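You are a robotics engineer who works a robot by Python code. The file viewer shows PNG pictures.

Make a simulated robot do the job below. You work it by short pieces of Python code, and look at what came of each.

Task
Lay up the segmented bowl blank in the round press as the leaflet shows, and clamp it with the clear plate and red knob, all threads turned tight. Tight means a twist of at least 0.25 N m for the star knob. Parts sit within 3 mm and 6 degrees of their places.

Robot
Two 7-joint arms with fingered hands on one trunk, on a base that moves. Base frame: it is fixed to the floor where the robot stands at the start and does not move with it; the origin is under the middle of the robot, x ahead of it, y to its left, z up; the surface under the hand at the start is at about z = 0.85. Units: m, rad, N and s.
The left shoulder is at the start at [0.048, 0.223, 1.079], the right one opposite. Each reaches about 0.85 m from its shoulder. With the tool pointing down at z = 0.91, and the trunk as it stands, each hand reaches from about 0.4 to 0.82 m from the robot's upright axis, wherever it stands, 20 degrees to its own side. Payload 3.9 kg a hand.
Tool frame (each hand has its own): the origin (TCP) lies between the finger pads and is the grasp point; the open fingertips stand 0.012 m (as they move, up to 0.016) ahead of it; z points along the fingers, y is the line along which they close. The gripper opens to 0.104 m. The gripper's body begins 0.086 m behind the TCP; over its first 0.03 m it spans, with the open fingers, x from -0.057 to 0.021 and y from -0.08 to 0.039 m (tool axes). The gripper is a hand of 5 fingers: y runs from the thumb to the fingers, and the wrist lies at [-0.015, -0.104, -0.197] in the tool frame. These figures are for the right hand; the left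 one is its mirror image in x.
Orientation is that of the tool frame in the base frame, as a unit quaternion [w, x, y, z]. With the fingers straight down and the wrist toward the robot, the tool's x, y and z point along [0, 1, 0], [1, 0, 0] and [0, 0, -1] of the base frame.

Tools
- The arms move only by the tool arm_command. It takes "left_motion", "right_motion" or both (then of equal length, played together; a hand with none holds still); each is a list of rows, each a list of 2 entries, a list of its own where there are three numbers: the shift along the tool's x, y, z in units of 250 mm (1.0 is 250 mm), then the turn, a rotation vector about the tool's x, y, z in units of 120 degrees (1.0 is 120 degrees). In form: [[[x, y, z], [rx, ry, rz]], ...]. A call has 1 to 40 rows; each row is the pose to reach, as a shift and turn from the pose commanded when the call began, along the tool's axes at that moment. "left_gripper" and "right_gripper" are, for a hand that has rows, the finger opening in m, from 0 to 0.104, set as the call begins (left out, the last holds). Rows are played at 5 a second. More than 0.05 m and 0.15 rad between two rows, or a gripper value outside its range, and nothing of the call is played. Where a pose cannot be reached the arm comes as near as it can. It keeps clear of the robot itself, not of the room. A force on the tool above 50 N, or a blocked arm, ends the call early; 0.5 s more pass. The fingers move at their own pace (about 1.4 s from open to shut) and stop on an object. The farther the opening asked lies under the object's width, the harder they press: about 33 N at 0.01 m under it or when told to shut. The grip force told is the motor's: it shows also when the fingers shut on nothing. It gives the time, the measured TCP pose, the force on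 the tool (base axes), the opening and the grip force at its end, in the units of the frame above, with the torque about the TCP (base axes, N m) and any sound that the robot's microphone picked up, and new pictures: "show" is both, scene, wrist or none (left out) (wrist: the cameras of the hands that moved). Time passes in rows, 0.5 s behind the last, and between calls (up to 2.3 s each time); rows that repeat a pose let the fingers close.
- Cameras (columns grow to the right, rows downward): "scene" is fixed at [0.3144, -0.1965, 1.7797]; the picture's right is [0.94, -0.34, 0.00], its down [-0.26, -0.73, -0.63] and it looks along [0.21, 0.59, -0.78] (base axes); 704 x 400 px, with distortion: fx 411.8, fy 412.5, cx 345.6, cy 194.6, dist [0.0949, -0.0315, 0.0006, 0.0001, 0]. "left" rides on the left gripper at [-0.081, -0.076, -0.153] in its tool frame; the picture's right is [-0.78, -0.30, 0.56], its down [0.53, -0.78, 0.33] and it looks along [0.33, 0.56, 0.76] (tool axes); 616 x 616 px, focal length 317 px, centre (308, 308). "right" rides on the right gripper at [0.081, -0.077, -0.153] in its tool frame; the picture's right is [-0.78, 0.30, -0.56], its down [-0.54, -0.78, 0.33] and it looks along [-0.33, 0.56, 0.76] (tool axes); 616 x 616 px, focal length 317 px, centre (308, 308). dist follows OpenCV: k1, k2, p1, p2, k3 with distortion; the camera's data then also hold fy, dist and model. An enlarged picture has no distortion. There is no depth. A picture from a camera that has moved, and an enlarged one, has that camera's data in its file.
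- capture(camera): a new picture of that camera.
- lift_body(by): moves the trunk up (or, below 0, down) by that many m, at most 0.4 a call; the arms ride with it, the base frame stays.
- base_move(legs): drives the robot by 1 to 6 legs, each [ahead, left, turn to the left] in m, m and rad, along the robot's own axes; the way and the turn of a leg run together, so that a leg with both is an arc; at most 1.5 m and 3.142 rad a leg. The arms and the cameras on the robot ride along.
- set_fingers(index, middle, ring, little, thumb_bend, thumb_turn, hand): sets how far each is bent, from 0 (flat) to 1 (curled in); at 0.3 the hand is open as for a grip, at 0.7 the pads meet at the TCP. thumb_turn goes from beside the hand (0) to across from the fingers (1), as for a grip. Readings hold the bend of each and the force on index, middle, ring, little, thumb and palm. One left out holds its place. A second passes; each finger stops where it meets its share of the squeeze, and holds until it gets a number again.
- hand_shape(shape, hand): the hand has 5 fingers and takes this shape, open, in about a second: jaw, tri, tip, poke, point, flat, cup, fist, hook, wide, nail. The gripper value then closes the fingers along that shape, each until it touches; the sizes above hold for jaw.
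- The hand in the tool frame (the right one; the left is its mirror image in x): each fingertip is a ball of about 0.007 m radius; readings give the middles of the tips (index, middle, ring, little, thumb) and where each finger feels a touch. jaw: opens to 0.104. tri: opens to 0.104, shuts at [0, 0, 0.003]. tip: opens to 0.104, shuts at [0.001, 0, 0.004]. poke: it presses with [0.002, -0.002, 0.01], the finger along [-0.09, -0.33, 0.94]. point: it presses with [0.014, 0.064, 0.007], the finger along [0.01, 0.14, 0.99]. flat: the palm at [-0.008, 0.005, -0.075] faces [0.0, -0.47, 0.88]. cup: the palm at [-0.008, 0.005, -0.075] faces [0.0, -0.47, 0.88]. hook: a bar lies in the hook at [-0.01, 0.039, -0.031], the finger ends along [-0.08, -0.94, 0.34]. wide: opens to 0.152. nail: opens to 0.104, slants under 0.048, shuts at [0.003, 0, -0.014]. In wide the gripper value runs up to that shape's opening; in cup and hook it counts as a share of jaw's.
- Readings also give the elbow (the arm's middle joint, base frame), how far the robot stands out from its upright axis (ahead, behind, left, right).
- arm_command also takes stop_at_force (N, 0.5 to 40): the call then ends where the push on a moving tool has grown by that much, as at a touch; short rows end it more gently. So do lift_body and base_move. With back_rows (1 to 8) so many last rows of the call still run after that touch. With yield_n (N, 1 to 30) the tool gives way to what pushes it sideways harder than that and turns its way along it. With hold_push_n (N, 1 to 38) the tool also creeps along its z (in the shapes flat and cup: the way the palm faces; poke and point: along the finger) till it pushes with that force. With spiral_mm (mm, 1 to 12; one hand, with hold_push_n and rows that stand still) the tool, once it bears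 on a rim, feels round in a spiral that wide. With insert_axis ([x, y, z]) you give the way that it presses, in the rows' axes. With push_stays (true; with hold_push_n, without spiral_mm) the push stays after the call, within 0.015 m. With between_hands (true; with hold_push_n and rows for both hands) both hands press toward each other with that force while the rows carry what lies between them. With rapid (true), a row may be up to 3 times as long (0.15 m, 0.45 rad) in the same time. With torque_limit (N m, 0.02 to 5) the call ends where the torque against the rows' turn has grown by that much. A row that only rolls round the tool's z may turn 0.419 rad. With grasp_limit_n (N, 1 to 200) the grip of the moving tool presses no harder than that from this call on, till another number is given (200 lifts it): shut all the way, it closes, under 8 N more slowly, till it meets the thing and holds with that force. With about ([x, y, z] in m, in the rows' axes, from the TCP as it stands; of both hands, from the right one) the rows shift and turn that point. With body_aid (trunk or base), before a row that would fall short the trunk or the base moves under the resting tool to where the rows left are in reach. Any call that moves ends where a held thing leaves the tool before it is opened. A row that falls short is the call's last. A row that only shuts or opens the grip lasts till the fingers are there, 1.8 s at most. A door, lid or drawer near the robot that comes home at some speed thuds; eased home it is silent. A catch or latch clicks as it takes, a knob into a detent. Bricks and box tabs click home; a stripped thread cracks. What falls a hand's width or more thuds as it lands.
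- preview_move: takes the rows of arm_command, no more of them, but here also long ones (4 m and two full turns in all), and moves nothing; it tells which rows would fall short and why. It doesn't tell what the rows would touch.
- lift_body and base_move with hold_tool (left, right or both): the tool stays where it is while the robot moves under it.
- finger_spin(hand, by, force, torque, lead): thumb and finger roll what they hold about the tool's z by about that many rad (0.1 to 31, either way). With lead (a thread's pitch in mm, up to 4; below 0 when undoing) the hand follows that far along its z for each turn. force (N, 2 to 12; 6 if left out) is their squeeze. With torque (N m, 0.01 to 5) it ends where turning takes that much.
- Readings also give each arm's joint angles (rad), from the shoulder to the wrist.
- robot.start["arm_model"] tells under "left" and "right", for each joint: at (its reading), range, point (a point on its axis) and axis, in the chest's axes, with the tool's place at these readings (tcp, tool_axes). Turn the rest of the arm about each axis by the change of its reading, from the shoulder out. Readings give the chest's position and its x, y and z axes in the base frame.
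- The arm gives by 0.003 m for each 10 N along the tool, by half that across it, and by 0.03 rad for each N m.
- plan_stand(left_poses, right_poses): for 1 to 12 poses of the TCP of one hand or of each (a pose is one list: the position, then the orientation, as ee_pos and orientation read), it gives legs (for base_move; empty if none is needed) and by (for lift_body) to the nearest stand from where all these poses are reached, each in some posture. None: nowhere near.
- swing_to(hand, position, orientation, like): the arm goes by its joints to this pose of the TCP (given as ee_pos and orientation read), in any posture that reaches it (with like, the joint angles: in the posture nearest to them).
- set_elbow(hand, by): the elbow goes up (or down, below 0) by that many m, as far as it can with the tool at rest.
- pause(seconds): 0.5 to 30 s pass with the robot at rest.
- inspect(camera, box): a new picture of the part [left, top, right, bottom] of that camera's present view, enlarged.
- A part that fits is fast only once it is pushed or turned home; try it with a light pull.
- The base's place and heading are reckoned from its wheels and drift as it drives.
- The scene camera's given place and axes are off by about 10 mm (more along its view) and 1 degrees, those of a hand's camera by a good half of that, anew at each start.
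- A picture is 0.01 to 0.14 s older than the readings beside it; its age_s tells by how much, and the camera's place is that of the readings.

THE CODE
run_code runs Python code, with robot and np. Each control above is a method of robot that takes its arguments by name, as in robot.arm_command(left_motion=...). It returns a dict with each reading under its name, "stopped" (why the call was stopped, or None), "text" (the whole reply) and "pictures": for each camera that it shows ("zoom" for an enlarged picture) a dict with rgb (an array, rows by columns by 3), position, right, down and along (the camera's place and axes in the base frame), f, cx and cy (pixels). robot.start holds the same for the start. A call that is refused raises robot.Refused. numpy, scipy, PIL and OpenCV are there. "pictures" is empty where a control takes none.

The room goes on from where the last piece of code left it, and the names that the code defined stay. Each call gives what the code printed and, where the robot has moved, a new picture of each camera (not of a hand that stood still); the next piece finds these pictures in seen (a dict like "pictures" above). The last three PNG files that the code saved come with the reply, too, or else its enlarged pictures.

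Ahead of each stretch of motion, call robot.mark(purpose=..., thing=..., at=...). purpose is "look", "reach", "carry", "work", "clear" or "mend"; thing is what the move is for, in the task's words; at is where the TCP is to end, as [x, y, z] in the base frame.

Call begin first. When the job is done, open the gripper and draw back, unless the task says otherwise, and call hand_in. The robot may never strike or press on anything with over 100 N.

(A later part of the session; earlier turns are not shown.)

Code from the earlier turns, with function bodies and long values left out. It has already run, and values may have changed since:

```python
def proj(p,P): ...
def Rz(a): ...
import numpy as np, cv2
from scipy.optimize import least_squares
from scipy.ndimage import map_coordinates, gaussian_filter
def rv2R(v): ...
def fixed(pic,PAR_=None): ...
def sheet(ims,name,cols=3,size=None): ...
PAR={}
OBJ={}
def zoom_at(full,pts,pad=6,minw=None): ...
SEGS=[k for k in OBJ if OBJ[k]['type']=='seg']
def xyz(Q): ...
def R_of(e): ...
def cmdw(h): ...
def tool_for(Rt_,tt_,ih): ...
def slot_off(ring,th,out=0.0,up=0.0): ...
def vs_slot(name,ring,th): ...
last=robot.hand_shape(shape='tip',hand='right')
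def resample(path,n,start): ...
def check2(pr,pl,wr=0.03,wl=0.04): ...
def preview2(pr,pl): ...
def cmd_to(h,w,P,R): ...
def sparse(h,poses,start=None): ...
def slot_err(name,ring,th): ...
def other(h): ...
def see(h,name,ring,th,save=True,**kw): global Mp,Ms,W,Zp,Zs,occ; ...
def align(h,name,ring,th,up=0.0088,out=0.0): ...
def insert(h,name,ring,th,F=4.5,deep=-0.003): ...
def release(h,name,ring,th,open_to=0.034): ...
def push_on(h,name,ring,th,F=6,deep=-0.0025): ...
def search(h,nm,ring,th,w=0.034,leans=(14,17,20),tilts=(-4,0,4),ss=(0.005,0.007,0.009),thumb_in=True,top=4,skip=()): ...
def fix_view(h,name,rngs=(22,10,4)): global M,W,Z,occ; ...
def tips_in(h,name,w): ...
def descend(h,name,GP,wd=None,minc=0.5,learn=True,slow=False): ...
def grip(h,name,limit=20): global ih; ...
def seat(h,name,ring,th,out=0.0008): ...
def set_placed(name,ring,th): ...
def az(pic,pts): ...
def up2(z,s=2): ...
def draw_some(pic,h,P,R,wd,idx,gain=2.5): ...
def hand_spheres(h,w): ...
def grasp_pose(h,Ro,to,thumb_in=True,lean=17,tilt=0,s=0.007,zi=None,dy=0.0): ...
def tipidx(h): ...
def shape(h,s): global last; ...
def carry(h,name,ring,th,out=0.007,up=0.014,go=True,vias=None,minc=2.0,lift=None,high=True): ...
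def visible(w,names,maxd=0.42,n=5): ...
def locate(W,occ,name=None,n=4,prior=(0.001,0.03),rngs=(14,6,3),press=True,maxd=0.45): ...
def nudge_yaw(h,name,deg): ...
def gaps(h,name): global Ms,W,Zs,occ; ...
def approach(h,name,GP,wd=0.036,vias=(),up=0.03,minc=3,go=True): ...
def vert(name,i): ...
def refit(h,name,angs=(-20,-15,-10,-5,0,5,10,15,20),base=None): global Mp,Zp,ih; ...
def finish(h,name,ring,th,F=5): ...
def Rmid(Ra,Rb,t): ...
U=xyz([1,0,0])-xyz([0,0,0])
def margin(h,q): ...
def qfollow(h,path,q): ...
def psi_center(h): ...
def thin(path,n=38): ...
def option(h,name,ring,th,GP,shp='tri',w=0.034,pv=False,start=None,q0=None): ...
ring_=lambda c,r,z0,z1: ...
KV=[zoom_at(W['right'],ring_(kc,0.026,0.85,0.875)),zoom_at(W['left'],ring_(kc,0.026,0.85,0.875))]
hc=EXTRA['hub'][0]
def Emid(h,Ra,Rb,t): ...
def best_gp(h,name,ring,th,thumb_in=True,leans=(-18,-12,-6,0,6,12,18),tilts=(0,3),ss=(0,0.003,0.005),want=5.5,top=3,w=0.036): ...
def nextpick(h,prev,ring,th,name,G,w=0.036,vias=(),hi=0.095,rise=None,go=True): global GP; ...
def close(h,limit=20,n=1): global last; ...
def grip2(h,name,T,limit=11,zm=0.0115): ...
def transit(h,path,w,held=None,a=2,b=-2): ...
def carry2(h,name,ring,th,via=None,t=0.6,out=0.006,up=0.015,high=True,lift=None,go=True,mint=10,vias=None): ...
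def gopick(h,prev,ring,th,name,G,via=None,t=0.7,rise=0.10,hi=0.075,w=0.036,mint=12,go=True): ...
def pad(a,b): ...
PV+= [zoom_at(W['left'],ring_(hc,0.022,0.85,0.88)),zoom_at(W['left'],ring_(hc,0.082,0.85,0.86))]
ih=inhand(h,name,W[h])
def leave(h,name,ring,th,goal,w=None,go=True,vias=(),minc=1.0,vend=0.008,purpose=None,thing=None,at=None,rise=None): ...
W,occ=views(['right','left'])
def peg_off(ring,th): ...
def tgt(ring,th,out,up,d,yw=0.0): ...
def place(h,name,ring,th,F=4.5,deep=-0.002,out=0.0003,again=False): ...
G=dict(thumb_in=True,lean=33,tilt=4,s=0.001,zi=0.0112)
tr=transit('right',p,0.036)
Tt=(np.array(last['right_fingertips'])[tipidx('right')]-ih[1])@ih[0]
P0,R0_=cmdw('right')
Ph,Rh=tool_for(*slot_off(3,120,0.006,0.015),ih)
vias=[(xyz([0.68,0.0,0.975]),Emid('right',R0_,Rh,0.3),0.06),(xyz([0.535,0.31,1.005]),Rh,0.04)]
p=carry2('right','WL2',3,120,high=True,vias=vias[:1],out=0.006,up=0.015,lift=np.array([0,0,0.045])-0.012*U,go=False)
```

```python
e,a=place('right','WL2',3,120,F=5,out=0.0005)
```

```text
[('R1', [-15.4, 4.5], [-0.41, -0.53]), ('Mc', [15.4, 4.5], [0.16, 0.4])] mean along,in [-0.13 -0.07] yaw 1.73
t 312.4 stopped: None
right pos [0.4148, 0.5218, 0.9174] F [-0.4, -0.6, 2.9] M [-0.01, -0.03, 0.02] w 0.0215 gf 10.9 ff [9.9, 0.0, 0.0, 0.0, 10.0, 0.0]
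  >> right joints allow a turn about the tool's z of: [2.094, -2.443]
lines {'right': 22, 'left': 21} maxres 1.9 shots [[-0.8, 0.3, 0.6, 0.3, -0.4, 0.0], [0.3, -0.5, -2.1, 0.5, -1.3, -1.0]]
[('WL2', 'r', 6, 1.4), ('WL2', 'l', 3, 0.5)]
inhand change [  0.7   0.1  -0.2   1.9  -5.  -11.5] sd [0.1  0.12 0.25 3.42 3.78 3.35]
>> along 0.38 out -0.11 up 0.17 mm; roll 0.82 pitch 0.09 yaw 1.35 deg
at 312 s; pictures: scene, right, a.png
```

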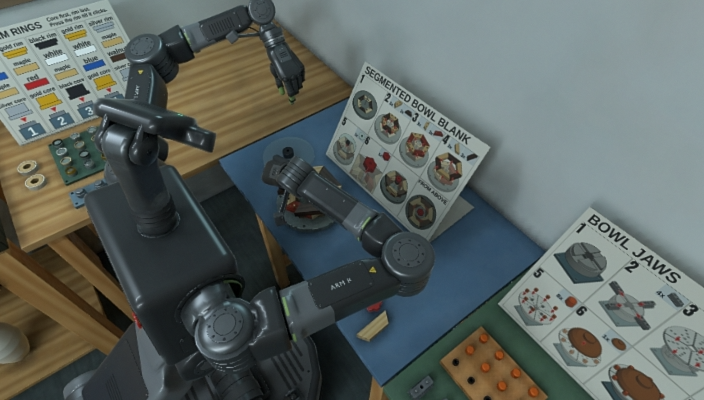

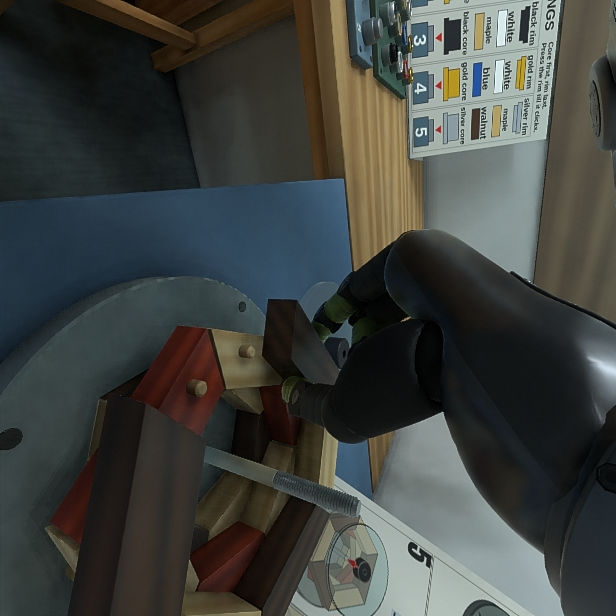

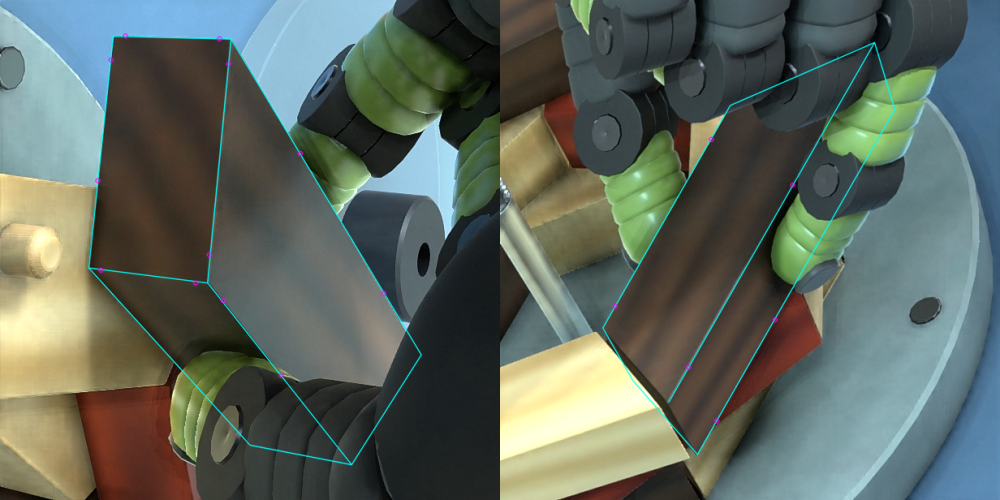

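```python
release('right','WL2',3,120,0.034); g,T=gaps('right','WL2')
pc=np.r_[PAR['press'][:2],0]; print(PAR['press'])
QV=[zoom_at(W[k],ring_(pc,0.008,0.925,0.97)) for k in ('right','left')]
sheet([np.clip(z['rgb']*1.6,0,255).astype(np.uint8) for z in QV],'q.png',2,size=700)
for lean,tilt in ((-12,2),(0,2),(12,2),(18,1)): option('right','ML2',3,180,dict(thumb_in=True,lean=lean,tilt=tilt,s=0,zi=0.0115),'tip',pv=True)
```

```text
t 315.3 stopped: None
right pos [0.4151, 0.5213, 0.9173] F [-0.5, -1.4, 0.3] M [-0.02, 0.0, 0.01] w 0.0346 gf 0.1 ff [0.0, 0.0, 0.0, 0.0, 0.1, 0.1]
  >> right joints allow a turn about the tool's z of: [2.094, -2.443]
lines {'right': 25, 'left': 22} maxres 2.3 shots [[-2.3, -0.7, 0.1, 0.5, -0.6, -0.0], [0.5, -0.7, -1.6, 0.2, -1.3, -1.0]]
gaps mm [3.  6.2] clear [(2.8, 'R1'), (5.6, 'Mc'), (16.4, 'post')] along 0.05 out -0.05 up 0.00 mm; roll 0.00 pitch 0.00 yaw 1.51 deg
[0.45954015 0.4801637  0.27228417 0.86937316]
right tip ML2 (3, 180) {'thumb_in': True, 'lean': -12.0, 'tilt': 2.0, 's': 0.0, 'zi': 0.0115} psi [ 93. 180.] rows 17 19 bad 0 0 marg (0.47, 4) (0.15, 6) [(8.2, 'knob'), (133.9, 'R3')] [(5.7, 'R3'), (6.0, 'Mc')] every row is in reach
right tip ML2 (3, 180) {'thumb_in': True, 'lean': 0.0, 'tilt': 2.0, 's': 0.0, 'zi': 0.0115} psi [ 93. 180.] rows 17 19 bad 0 0 marg (0.33, 4) (0.3, 6) [(10.2, 'knob'), (135.9, 'R3')] [(5.5, 'R3'), (5.9, 'Mc')] every row is in reach
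right tip ML2 (3, 180) {'thumb_in': True, 'lean': 12.0, 'tilt': 2.0, 's': 0.0, 'zi': 0.0115} psi [ 93. 180.] rows 17 19 bad 0 0 marg (0.21, 4) (0.46, 6) [(11.5, 'knob'), (146.2, 'R3')] [(5.4, 'R3'), (6.0, 'Mc')] every row is in reach
right tip ML2 (3, 180) {'thumb_in': True, 'lean': 18.0, 'tilt': 1.0, 's': 0.0, 'zi': 0.0115} psi [ 93. 180.] rows 17 19 bad 0 0 marg (0.16, 4) (0.53, 6) [(11.4, 'knob'), (152.2, 'R3')] [(5.7, 'R3'), (6.3, 'Mc')] every row is in reach
at 315 s; pictures: scene, right, q.png
```

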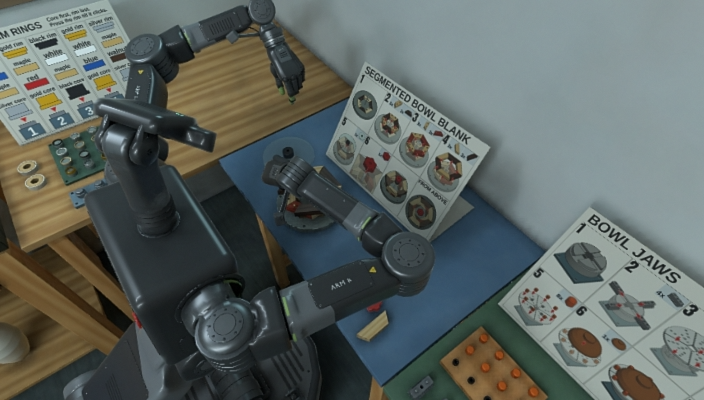

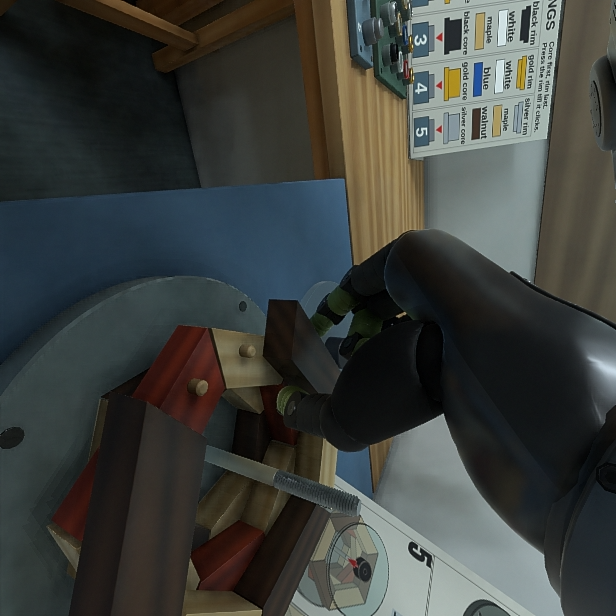

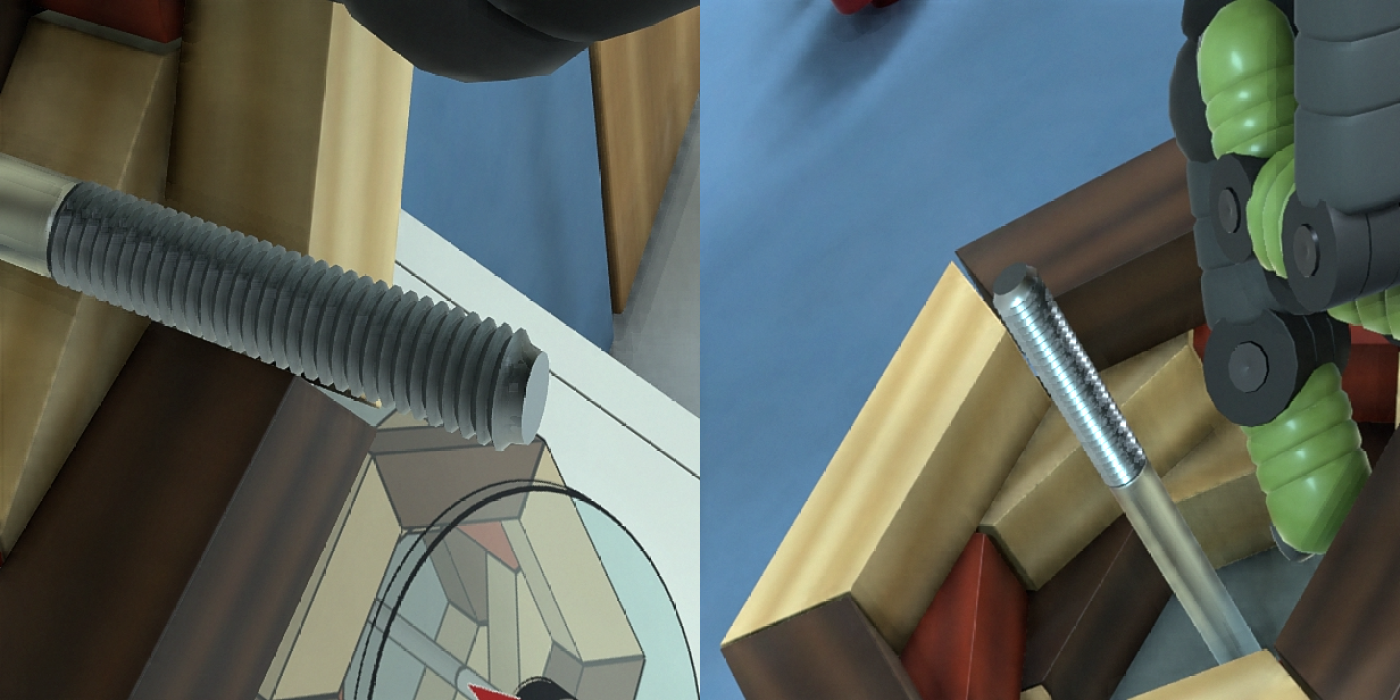

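```python
G=dict(thumb_in=True,lean=6,tilt=2,s=0.0,zi=0.0118)
p=gopick('right','WL2',3,120,'ML2',G,rise=0.085,hi=0.08,go=False)
tr=transit('right',p,0.036)
if tr[0][0]>12: T=gopick('right','WL2',3,120,'ML2',G,rise=0.085,hi=0.08)
```

```text
18 ([(4.1, 'R1', 0), (4.2, 'WL2', 0), (7.0, 'Mc', 0), (16.3, 'post', 0), (20.0, 'ML2', 17)], 'ikfail 0', array([ 1.59,  1.63, -1.42,  2.24,  2.09, -1.21, -1.12])) every row is in reach ('arms', np.float64(0.17), 'chest', np.float64(0.063))
[(22.6, 'post', 2), (38.0, 'post', 4), (42.2, 'knob', 15)] [(10.7, 'knob'), (141.1, 'R3')] 0
[(0.536, 0.392, 0.919), (0.533, 0.396, 0.954), (0.522, 0.365, 0.996), (0.517, 0.286, 0.986), (0.512, 0.208, 0.977), (0.507, 0.129, 0.967), (0.502, 0.05, 0.958), (0.497, -0.024, 0.945), (0.496, -0.041, 0.905)]
18 ([(4.1, 'R1', 0), (4.2, 'WL2', 0), (7.0, 'Mc', 0), (16.3, 'post', 0), (20.0, 'ML2', 17)], 'ikfail 0', array([ 1.59,  1.63, -1.42,  2.24,  2.09, -1.21, -1.12])) every row is in reach ('arms', np.float64(0.17), 'chest', np.float64(0.063))
[(22.6, 'post', 2), (38.0, 'post', 4), (42.2, 'knob', 15)] [(10.7, 'knob'), (141.1, 'R3')] 0
18 ([(4.1, 'R1', 0), (4.2, 'WL2', 0), (7.0, 'Mc', 0), (16.3, 'post', 0), (20.0, 'ML2', 17)], 'ikfail 0', array([ 1.59,  1.63, -1.42,  2.24,  2.09, -1.21, -1.12])) every row is in reach ('arms', np.float64(0.17), 'chest', np.float64(0.063))
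t 320.0 stopped: None
right pos [0.4869, 0.0941, 0.8963] F [1.3, -0.4, -0.5] M [-0.03, -0.01, 0.0] w 0.036 gf 0.1 ff [0.0, 0.0, 0.0, 0.1, 0.1, 0.0]
   joint angles [1.511, 1.641, -1.347, 2.257, 2.089, -1.199, -1.114]
  >> right joints allow a turn about the tool's z of: [0.698, -2.793]
[('ML2', 'r', 8, 0.8)]
shot [-0.4 -0.1 -0.4 -0.3 -0.9  0.2]
corr [2.2 0.8 0.3] [(4.8, 'ML2'), (10.7, 'knob'), (141.1, 'R3')]
t 321.1 stopped: None
right pos [0.4872, 0.0938, 0.866] F [0.8, 0.4, 0.4] M [0.02, 0.03, -0.02] w 0.036 gf 0.1 ff [0.0, 0.0, 0.1, 0.1, 0.1, 0.0]
  >> right joints allow a turn about the tool's z of: [0.698, -2.967]
[('ML2', 'r', 7, 0.9)]
shot [ 0.3 -0.7  0.3  0.3  0.6 -1.1]
tips [[0.001, -0.0255, 0.0108], [0.0012, 0.0253, 0.0132]] [(4.2, 'table'), (4.7, 'ML2'), (11.4, 'knob')]
at 321 s; pictures: scene, right, a.png
```

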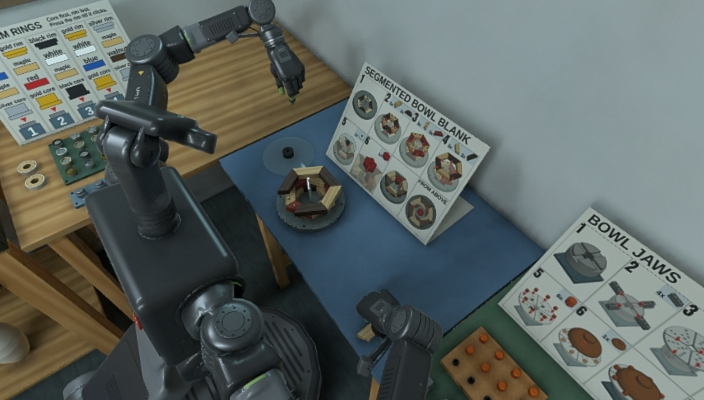

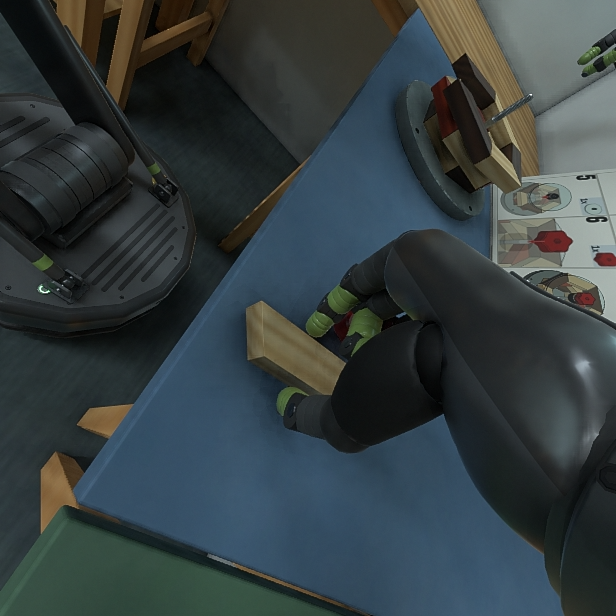

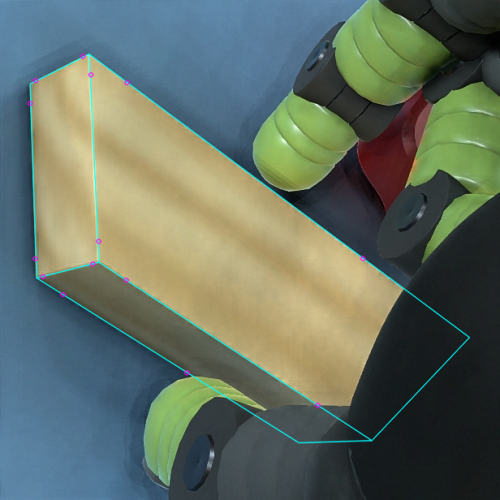

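```python
grip('right','ML2',11)
Tt=(np.array(last['right_fingertips'])[tipidx('right')]-ih[1])@ih[0]; assert np.abs(Tt[:,0]).max()<0.006
e,a=carry2('right','ML2',3,180,high=False,via=[0.485,0.27,0.985],t=0.9,out=0.008,up=0.018,lift=np.array([0,0,0.06]))
```

```text
t 322.2 stopped: None
right pos [0.4873, 0.0938, 0.8663] F [-0.1, 0.2, -0.4] M [-0.02, 0.01, -0.01] w 0.0235 gf 10.4 ff [8.7, 0.0, 0.1, 0.0, 8.7, 0.0]
  >> right joints allow a turn about the tool's z of: [0.698, -2.967]
[('ML2', 'r', 7, 3.5)]
moved by grip (along,across,deg) [0.12 0.27] 0.48
free fit - table fit [-0.85 -0.95  1.58] [0.24 1.26 0.46] sd [0.25 0.14 0.71 8.   8.48 3.38] res 0.6
tips [[0.0006, -0.0177, 0.0114], [0.0013, 0.0182, 0.0131]]
18 ([(3.8, 'held-WL2', 17), (5.1, 'held-WL1', 17), (9.6, 'held-knob', 0), (11.7, 'knob', 0), (12.0, 'held-Mc', 17)], 'ikfail 0', array([ 1.67,  0.06, -1.37,  1.58,  2.15, -1.64, -1.55])) every row is in reach ('arms', np.float64(0.185), 'chest', np.float64(0.127))
[(31.5, 'held-WL1', 14), (41.0, 'held-WL1', 13), (43.5, 'held-knob', 2)] [(0.499, -0.04, 0.88), (0.497, 0.007, 0.936), (0.493, 0.089, 0.951), (0.489, 0.17, 0.966), (0.486, 0.252, 0.981), (0.493, 0.338, 0.956)]
18 ([(3.8, 'held-WL2', 17), (5.1, 'held-WL1', 17), (9.6, 'held-knob', 0), (11.7, 'knob', 0), (12.0, 'held-Mc', 17)], 'ikfail 0', array([ 1.67,  0.06, -1.37,  1.58,  2.15, -1.64, -1.55])) every row is in reach ('arms', np.float64(0.185), 'chest', np.float64(0.127))
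t 327.0 stopped: None
right pos [0.3935, 0.4614, 0.9368] F [0.1, -0.1, 0.1] M [0.02, 0.01, -0.01] w 0.0226 gf 11.1 ff [10.3, 0.0, 0.0, 0.0, 10.2, 0.1]
   joint angles [1.705, 0.084, -1.415, 1.604, 2.192, -1.595, -1.566]
  >> right joints allow a turn about the tool's z of: [4.014, -1.745]
lines {'right': 17, 'left': 22} maxres 4.2 shots [[-0.2, -1.5, 0.1, 0.8, -0.5, -0.9], [0.0, -0.2, -0.6, -0.1, -0.3, -0.1]]
[('ML2', 'r', 7, 1.6), ('ML2', 'l', 8, 1.0)]
inhand change [  0.6   0.3   0.8 -32.1   1.5  -5.7] sd [0.1  0.08 0.24 3.42 3.54 2.54]
>> along -0.81 out 7.04 up 17.09 mm; roll 1.37 pitch 0.97 yaw -1.52 deg
at 327 s; pictures: scene, right, a.png
```

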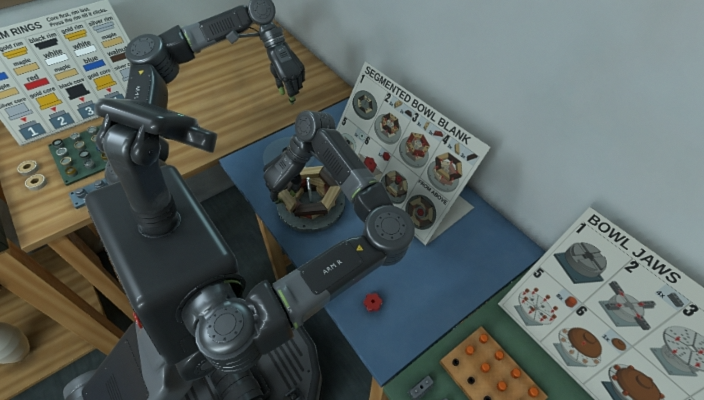

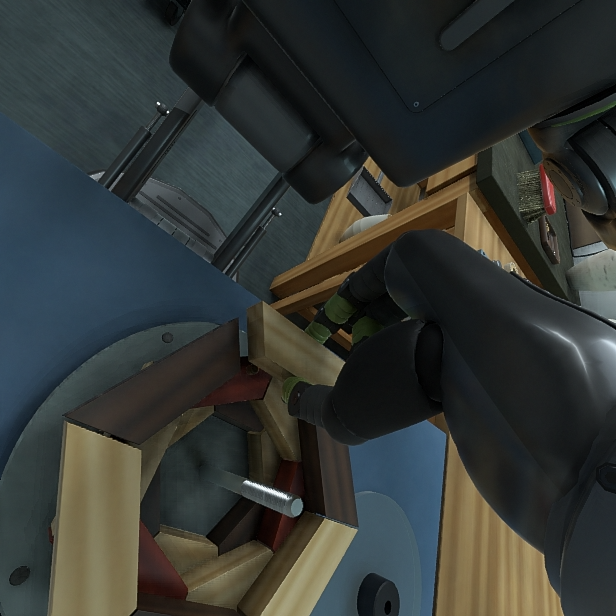

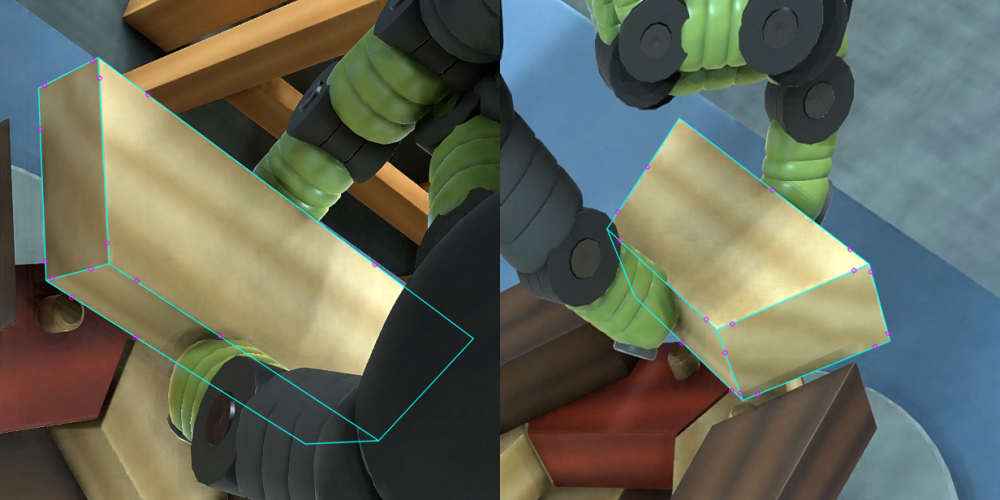

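```python
e,a=place('right','ML2',3,180,F=5,out=0.0007)
```

```text
[('Mc', [-15.4, 4.5], [0.17, -0.12]), ('R3', [15.4, 4.5], [0.9, -0.87])] mean along,in [ 0.54 -0.5 ] yaw -1.39
t 328.9 stopped: None
right pos [0.4013, 0.4625, 0.9192] F [0.6, -0.8, 4.1] M [-0.01, 0.01, 0.0] w 0.0227 gf 10.9 ff [10.7, 0.1, 0.0, 0.0, 10.4, 0.0]
  >> right joints allow a turn about the tool's z of: [4.014, -1.745]
lines {'right': 16, 'left': 20} maxres 2.6 shots [[-0.1, -0.0, 1.1, -0.4, 0.6, -0.9], [-0.5, 0.8, 0.7, -0.1, -0.7, -0.5]]
[('ML2', 'r', 3, 1.1), ('ML2', 'l', 4, 1.2)]
inhand change [-0.  -0.3 -0.5 -3.1 -8.2  1.1] sd [0.2  0.17 0.25 5.17 6.03 3.77]
>> along 0.42 out 1.07 up -0.13 mm; roll 0.36 pitch -0.42 yaw -0.79 deg
at 329 s; pictures: scene, right, a.png
```

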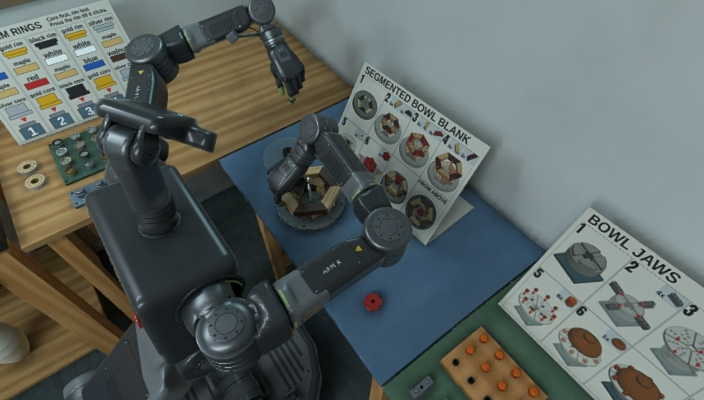

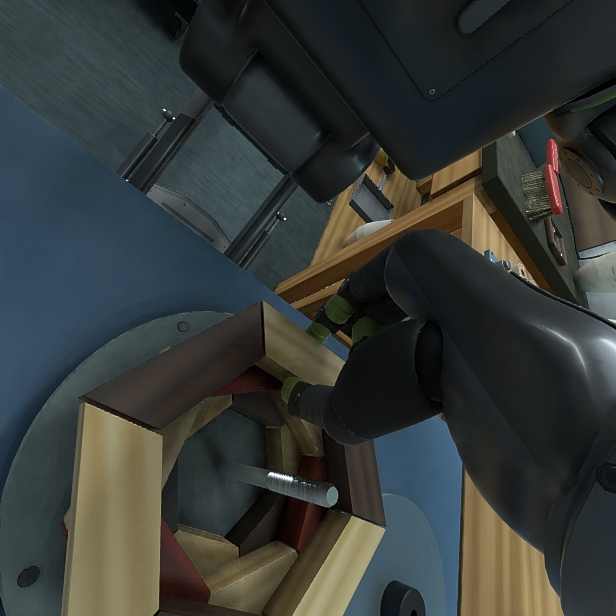

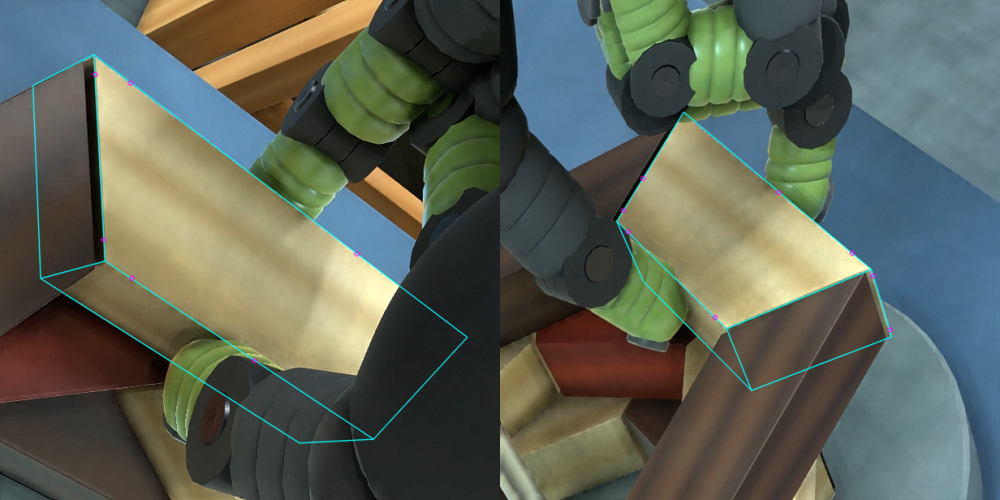

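```python
release('right','ML2',3,180,0.034); g,T=gaps('right','ML2')
for nm in SEGS: print(nm, OBJ[nm]['slot'], vs_slot(nm,*OBJ[nm]['slot']))
print(len(PV),len(KV),[None if z is None else z['meta']['shot'] for z in PV+KV])
sheet([np.clip(z['rgb']*1.5,0,255).astype(np.uint8) for z in PV if z is not None],'p.png',3,size=616)
sheet([np.clip(z['rgb']*1.5,0,255).astype(np.uint8) for z in KV if z is not None],'k.png',3,size=616)
```

```text
t 330.4 stopped: None
right pos [0.4, 0.4629, 0.9187] F [-0.1, -0.2, -0.2] M [-0.02, 0.01, 0.0] w 0.0347 gf 0.0 ff [0.1, 0.1, 0.1, 0.0, 0.1, 0.1]
  >> right joints allow a turn about the tool's z of: [4.014, -1.745]
lines {'right': 15, 'left': 22} maxres 1.5 shots [[0.9, -1.0, 2.0, 0.3, 0.2, -0.0], [-0.3, 0.8, 0.3, -0.0, -0.8, -0.6]]
gaps mm [3.3 4.5] clear [(5.5, 'Mc'), (6.0, 'R3'), (8.2, 'post')] along 0.21 out 1.00 up 0.00 mm; roll 0.00 pitch 0.00 yaw -1.00 deg
Ma (1, 120) along -0.22 out 0.27 up 0.00 mm; roll 0.00 pitch 0.00 yaw 0.63 deg
Mc (2, 150) along 0.22 out 0.38 up 0.00 mm; roll 0.00 pitch 0.00 yaw -0.68 deg
Md (2, -90) along 0.10 out 0.40 up 0.00 mm; roll 0.00 pitch 0.00 yaw 2.35 deg
Me (2, 30) along 0.34 out 0.90 up 0.00 mm; roll 0.00 pitch 0.00 yaw 0.81 deg
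R1 (2, 90) along -0.01 out 0.62 up 0.00 mm; roll 0.00 pitch 0.00 yaw -0.02 deg
R2 (2, -30) along 0.86 out 0.21 up 0.00 mm; roll 0.00 pitch 0.00 yaw 0.78 deg
R3 (2, -150) along 0.23 out 0.71 up 0.00 mm; roll 0.00 pitch 0.00 yaw 1.27 deg
W1 (1, 60) along 0.11 out 0.72 up 0.00 mm; roll 0.00 pitch 0.00 yaw 0.11 deg
W2 (1, 180) along 0.65 out 0.52 up 0.00 mm; roll 0.00 pitch 0.00 yaw 0.28 deg
W3 (1, -60) along -0.58 out 0.65 up 0.00 mm; roll 0.00 pitch 0.00 yaw -0.99 deg
ML1 (3, -60) along 0.43 out -0.25 up 0.00 mm; roll 0.00 pitch 0.00 yaw -0.47 deg
ML2 (3, 180) along 0.21 out 1.00 up 0.00 mm; roll 0.00 pitch 0.00 yaw -1.00 deg
ML3 (3, 60) along 0.13 out 0.55 up 0.00 mm; roll 0.00 pitch 0.00 yaw 0.63 deg
WL1 (3, -120) along -0.05 out 0.97 up 0.00 mm; roll 0.00 pitch 0.00 yaw -0.52 deg
WL2 (3, 120) along 0.24 out -0.11 up 0.00 mm; roll 0.00 pitch 0.00 yaw 0.93 deg
Mf (1, 0) along -0.33 out 0.01 up 0.00 mm; roll 0.00 pitch 0.00 yaw 0.07 deg
WL3 (3, 0) along 1.28 out 0.97 up 0.00 mm; roll 0.00 pitch 0.00 yaw -0.87 deg
Mb (1, -120) along 0.05 out 0.90 up 0.00 mm; roll 0.00 pitch 0.00 yaw 0.31 deg
6 5 [97, 97, 131, 131, 168, 168, 96, 97, 121, 149, 190]
at 330 s; pictures: scene, right, p.png, k.png
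```

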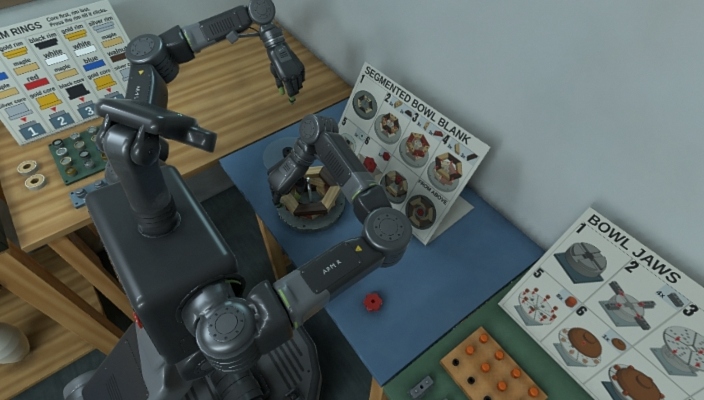

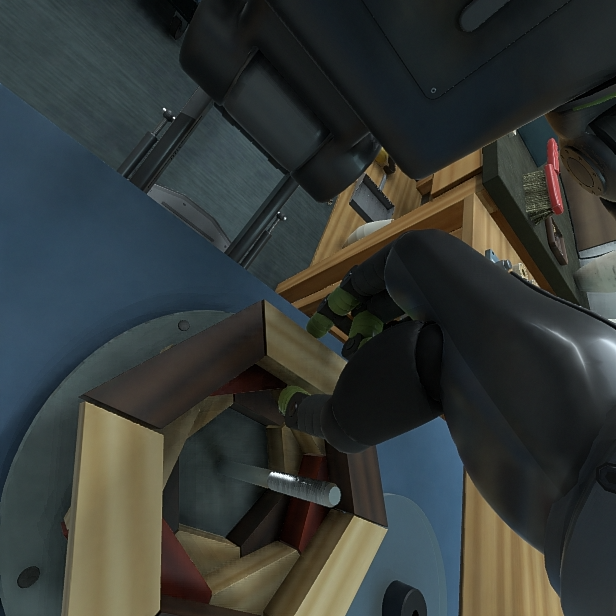

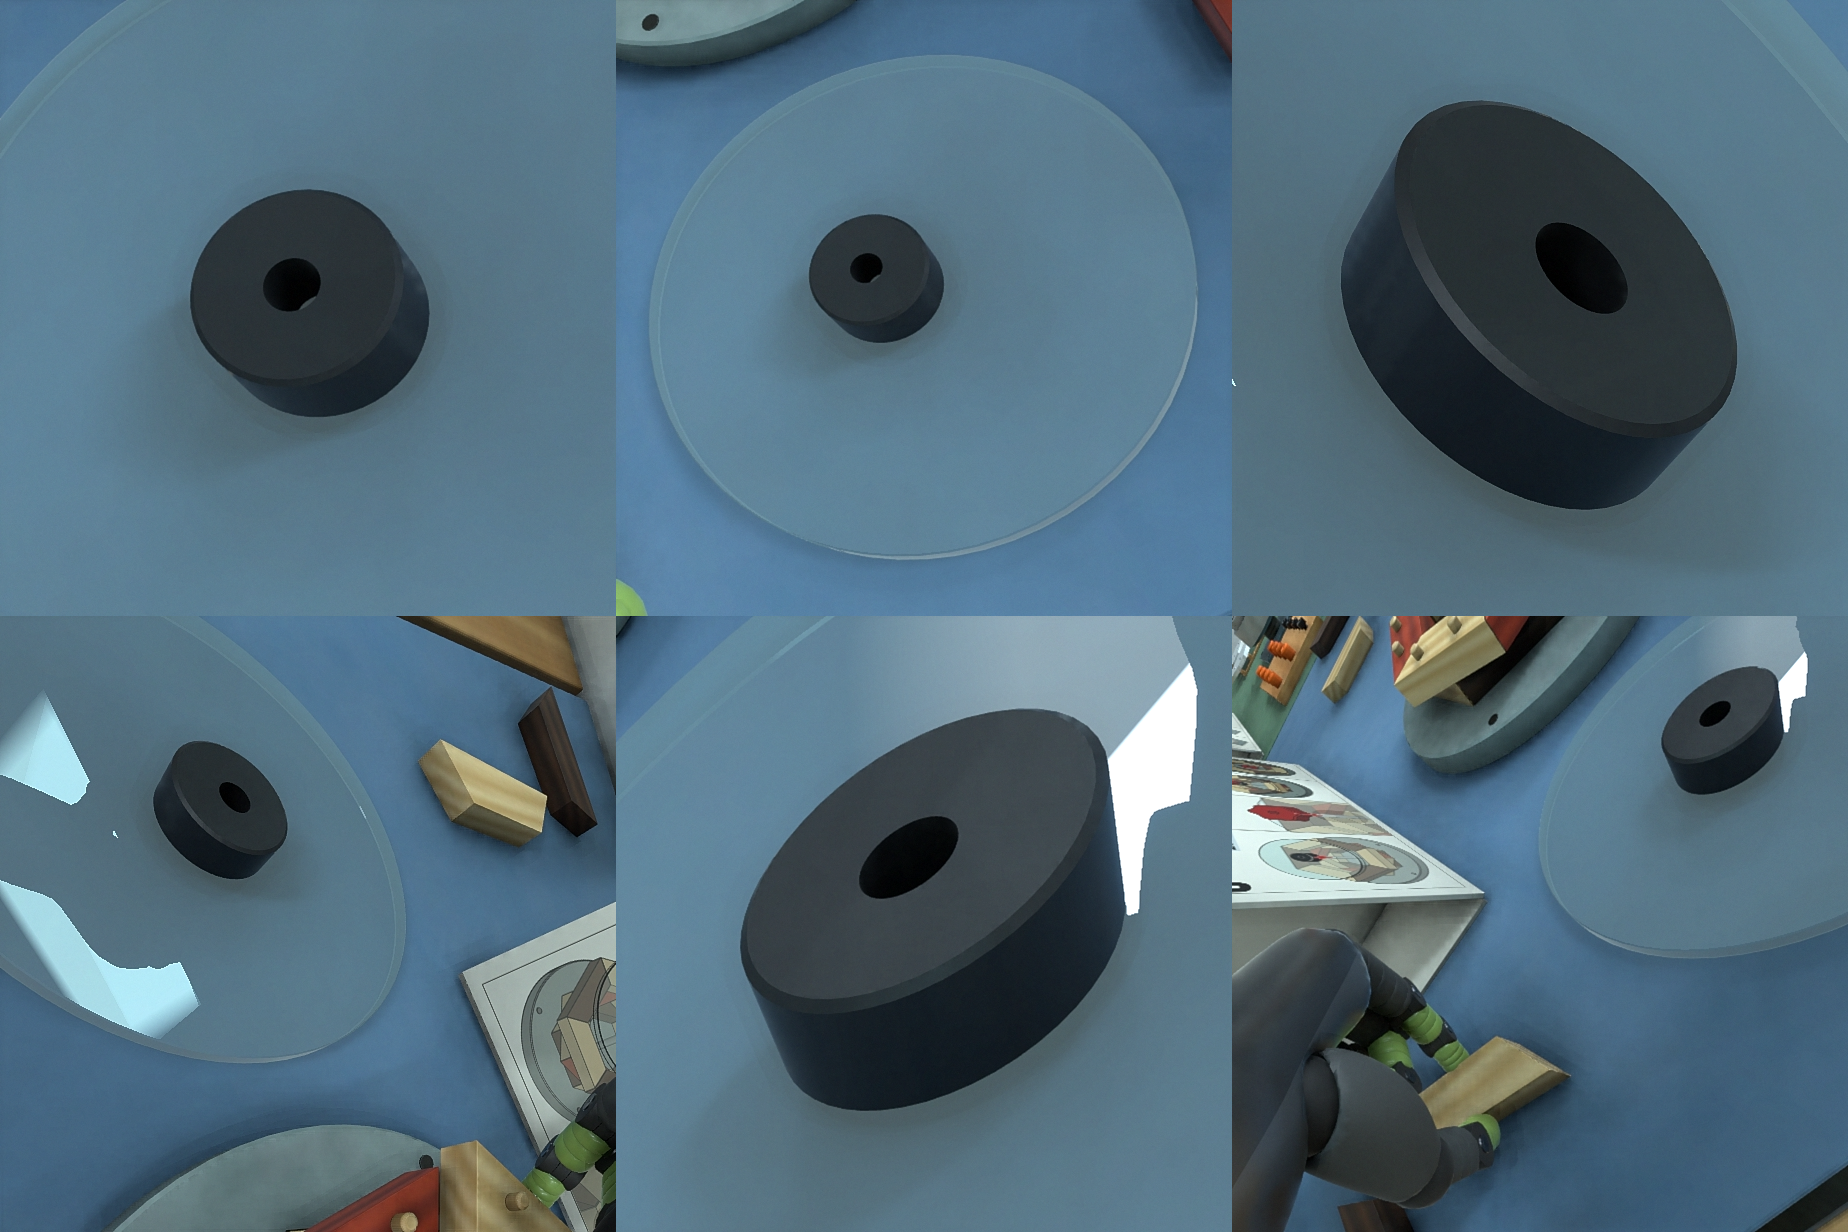

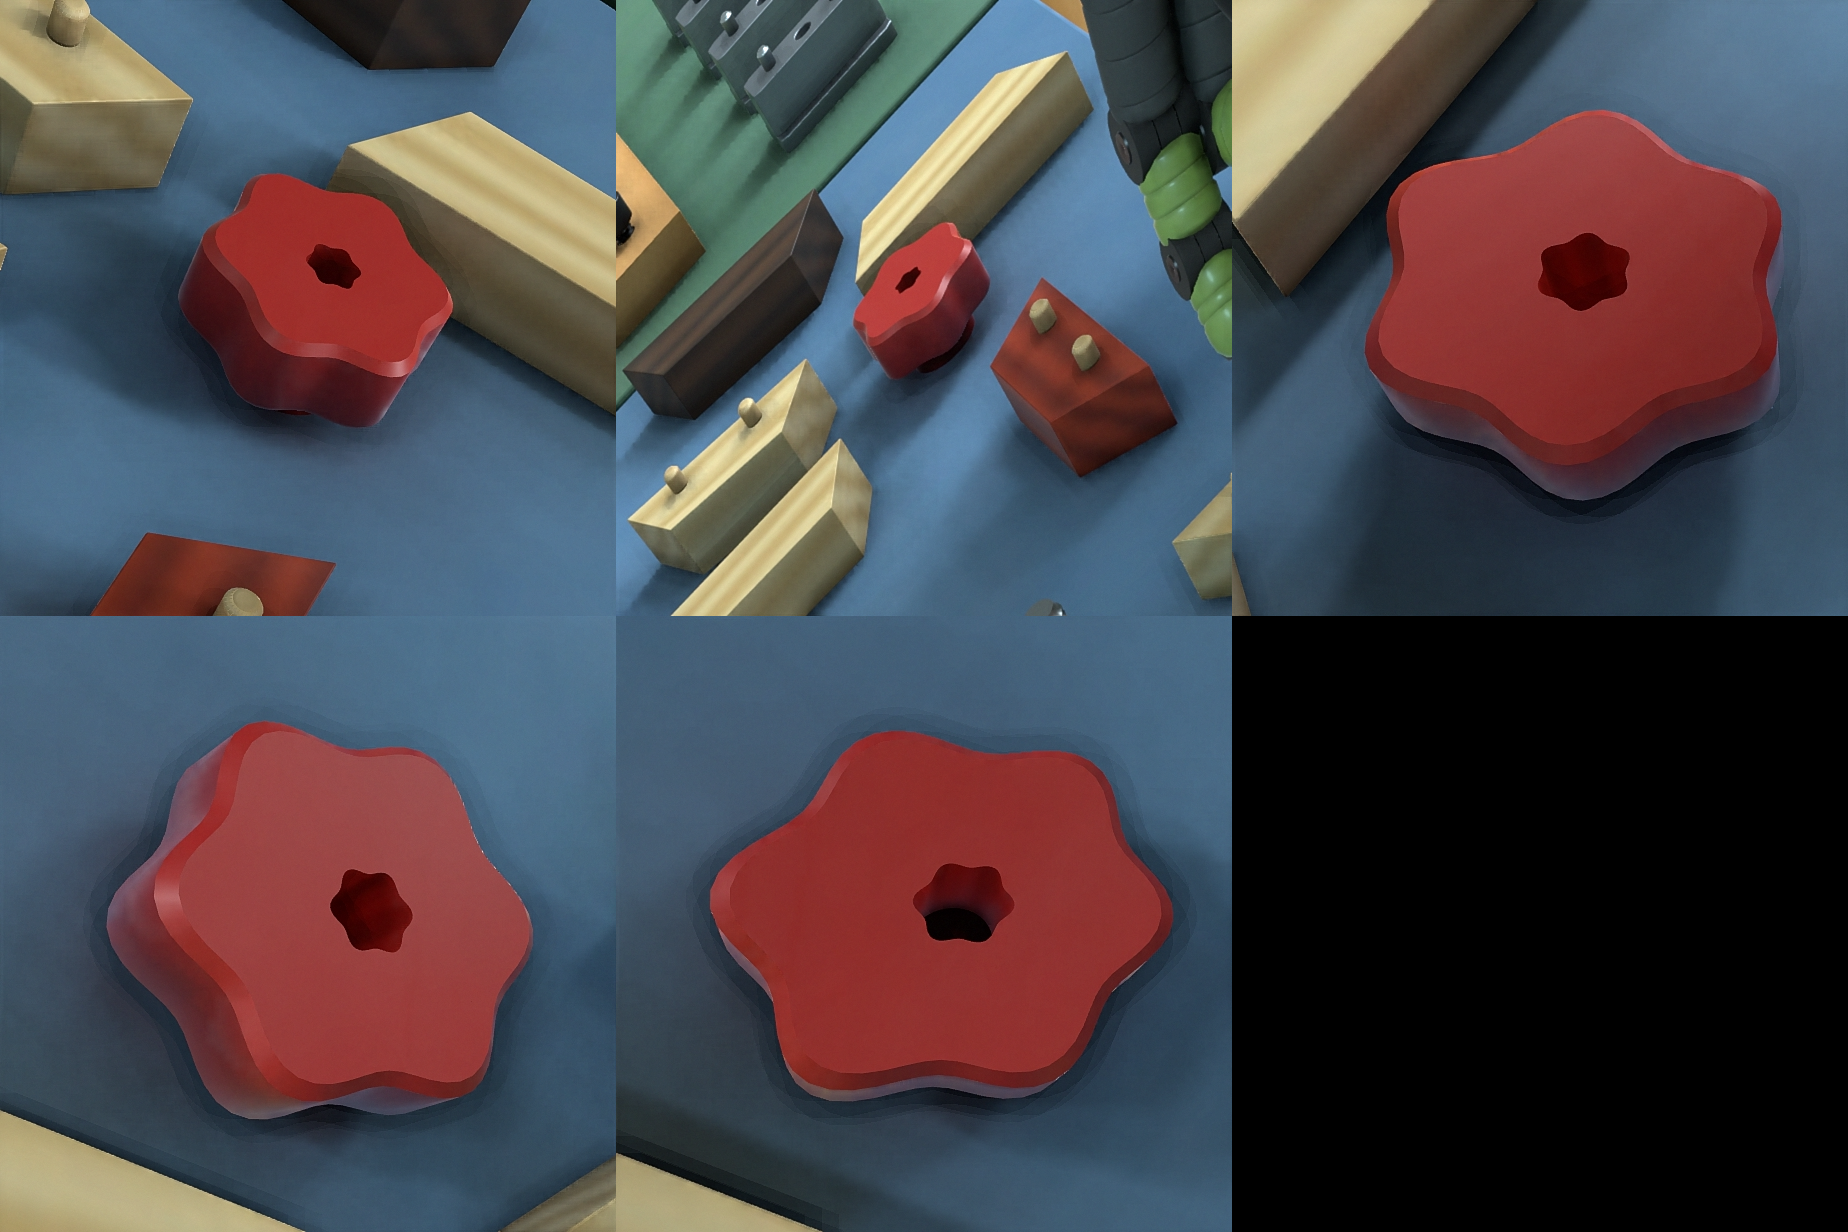

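```python
def edges(pic,uv,nrm,rng,minc=6,sig=1.0,along=2):
    im=gaussian_filter(pic['rgb'].astype(float),(sig,sig,0)); H,Wd=im.shape[:2]
    t=np.arange(-rng-1,rng+1.01,0.5); tg=np.stack([-nrm[:,1],nrm[:,0]],1); prof=0
    for s in np.linspace(-along,along,5):
        X=uv[:,None,:]+t[None,:,None]*nrm[:,None,:]+s*tg[:,None,:]
        prof=prof+np.stack([map_coordinates(im[...,c],[X[...,1]-0.5,X[...,0]-0.5],order=1,mode='nearest') for c in range(3)],-1)/5
    gr=np.linalg.norm(prof[:,2:]-prof[:,:-2],axis=-1); tt=t[1:-1]
    k=np.clip(gr.argmax(1),1,gr.shape[1]-2); i=np.arange(len(k)); a,b,c=gr[i,k-1],gr[i,k],gr[i,k+1]
    off=tt[k]+0.5*np.clip(0.5*(a-c)/np.minimum(a-2*b+c,-1e-9),-1,1)
    ok=(b>minc*0.4)&(np.abs(off)<rng-0.3)&(uv[:,0]>rng)&(uv[:,0]<Wd-rng)&(uv[:,1]>rng)&(uv[:,1]<H-rng)
    return uv+off[:,None]*nrm,ok,b
def circ(r,z,n=90): 
    t=np.arange(n)*2*np.pi/n; rr=r(t) if callable(r) else r
    return np.stack([rr*np.cos(t),rr*np.sin(t),np.full(n,z)],1)
def nrm2(uv):
    d=np.roll(uv,-1,0)-np.roll(uv,1,0); n=np.stack([d[:,1],-d[:,0]],1); n/=np.linalg.norm(n,axis=1)[:,None]
    return n*np.sign(((uv-uv.mean(0))*n).sum())
def pose_of(x): return rv2R(np.array([x['rx'],x['ry'],0]))@Rz(x.get('phi',0)),np.array([x['x'],x['y'],x['z']])
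def curve_meas(pic,fp,x,fn,rng,vis=None,occ=None,hull=False,n=72,**kw):
    R,t=pose_of(x); P=fn(x)@R.T+t; uv=proj(fp,P)
    if hull:
        a=np.arange(n)*2*np.pi/n; N=np.stack([np.cos(a),np.sin(a)],1); idx=(uv@N.T).argmax(0); u=uv[idx]; PP=P[idx]
    else: N=nrm2(uv); u=uv; PP=P; idx=np.arange(len(uv))
    m,ok,b=edges(pic,u,N,rng,**kw)
    if vis is not None: ok&=vis((PP-t)@R,R.T@(np.array(fp['position'])-t))
    if occ is not None: ok&=~occ(u)
    return dict(pic=pic,fp=fp,fn=fn,hull=hull,N=N[ok],m=m[ok],idx=idx[ok])
def curve_res(c,x):
    R,t=pose_of(x); uv=proj(c['fp'],c['fn'](x)@R.T+t)
    if not len(c['N']): return np.zeros(0)
    if c['hull']: return (uv@c['N'].T).max(0)-(c['m']*c['N']).sum(1)
    return ((uv[c['idx']]-c['m'])*c['N']).sum(1)
def curve_fit(x,free,getm,rngs,prior={}):
    x=dict(x); x0=dict(x)
    for rng in rngs:
        C=getm(x,rng)
        def f(v):
            y=dict(x); y.update(zip(free,v*1e-3))
            return np.concatenate([curve_res(c,y) for c in C]+[[(y[k]-x0[k])/s for k,s in prior.items() if k in free]])
        s=least_squares(f,np.array([x[k] for k in free])*1e3,loss='soft_l1' if rng>6 else 'cauchy',f_scale=max(1,rng/5),diff_step=None,x_scale=1.0,jac='3-point'); x.update(zip(free,s.x*1e-3))
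    sd=np.sqrt(np.diag(np.linalg.pinv(s.jac.T@s.jac)))
    print('n',[len(c['N']) for c in C],'rms',[round(float(np.sqrt(np.median(curve_res(c,x)**2))),2) if len(c['N']) else None for c in C]); print({k:(round(x[k]*1e3,2),round(float(d),2)) for k,d in zip(free,sd)})
    return x,C
def draw_curves(pic,fp,x,fns,C=(),gain=1.6):
    im=np.ascontiguousarray(np.clip(pic['rgb']*float(gain),0,255).astype(np.uint8)); R,t=pose_of(x)
    for fn in fns:
        for u in proj(fp,fn(x)@R.T+t): cv2.circle(im,tuple(np.round((u-0.5)*16).astype(int).tolist()),14,(0,255,255),-1,cv2.LINE_AA,4)
    for c in C:
        if c['pic'] is pic:
            for u in c['m']: cv2.circle(im,tuple(np.round((u-0.5)*16).astype(int).tolist()),30,(255,0,255),1,cv2.LINE_AA,4)
    return im
# plate: origin at hub top centre
p_hole=lambda x:circ(x['rh'],0,48)
p_hub=lambda x:np.vstack([circ(x['r']-x['c'],0,180),circ(x['r'],-x['c'],180),circ(x['r'],-x['hh'],180)])
p_disc=lambda x:np.vstack([circ(x['R'],-x['hh'],360),circ(x['R'],-x['hh']-x['t'],360)])
PL=dict(x=hc[0],y=hc[1],z=hc[2],rx=0,ry=0,rh=0.0045,r=0.016,c=0.001,hh=0.018,R=0.078,t=0.005)
def getm_plate0(x,rng):
    C=[]
    for i,z in enumerate(PV):
        fp=fixed(z); k=1 if i%2==0 else 0.45
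        if i%2==0: C+=[curve_meas(z,fp,x,p_hole,rng*k),curve_meas(z,fp,x,p_hub,rng*k,hull=True)]
        else: C+=[curve_meas(z,fp,x,p_disc,max(3,rng*k),hull=True,minc=3,along=5)]
    return C
PL,C=curve_fit(PL,['x','y','z','rh','r','c','hh','R','t'],getm_plate0,(30,20,10,5),prior=dict(c=0.0005,t=0.001))
sheet([draw_curves(z,fixed(z),PL,[p_hole,lambda x:p_hub(x)[::4],lambda x:p_disc(x)[::4]],C) for z in PV],'p.png',3,size=616)
print(PAR['table'])
```

```text
n [48, 72, 72, 48, 72, 37, 48, 72, 33] rms [2.09, 1.99, 0.73, 0.33, 0.47, 0.47, 0.44, 0.37, 0.12]
{'x': (np.float64(449.41), 0.01), 'y': (np.float64(678.49), 0.02), 'z': (np.float64(877.16), 0.02), 'rh': (np.float64(4.56), 0.02), 'r': (np.float64(16.93), 0.02), 'c': (np.float64(0.98), 0.06), 'hh': (np.float64(18.13), 0.06), 'R': (np.float64(77.83), 0.05), 't': (np.float64(8.95), 0.43)}
[0.85161317]
at 330 s; pictures: p.png
```

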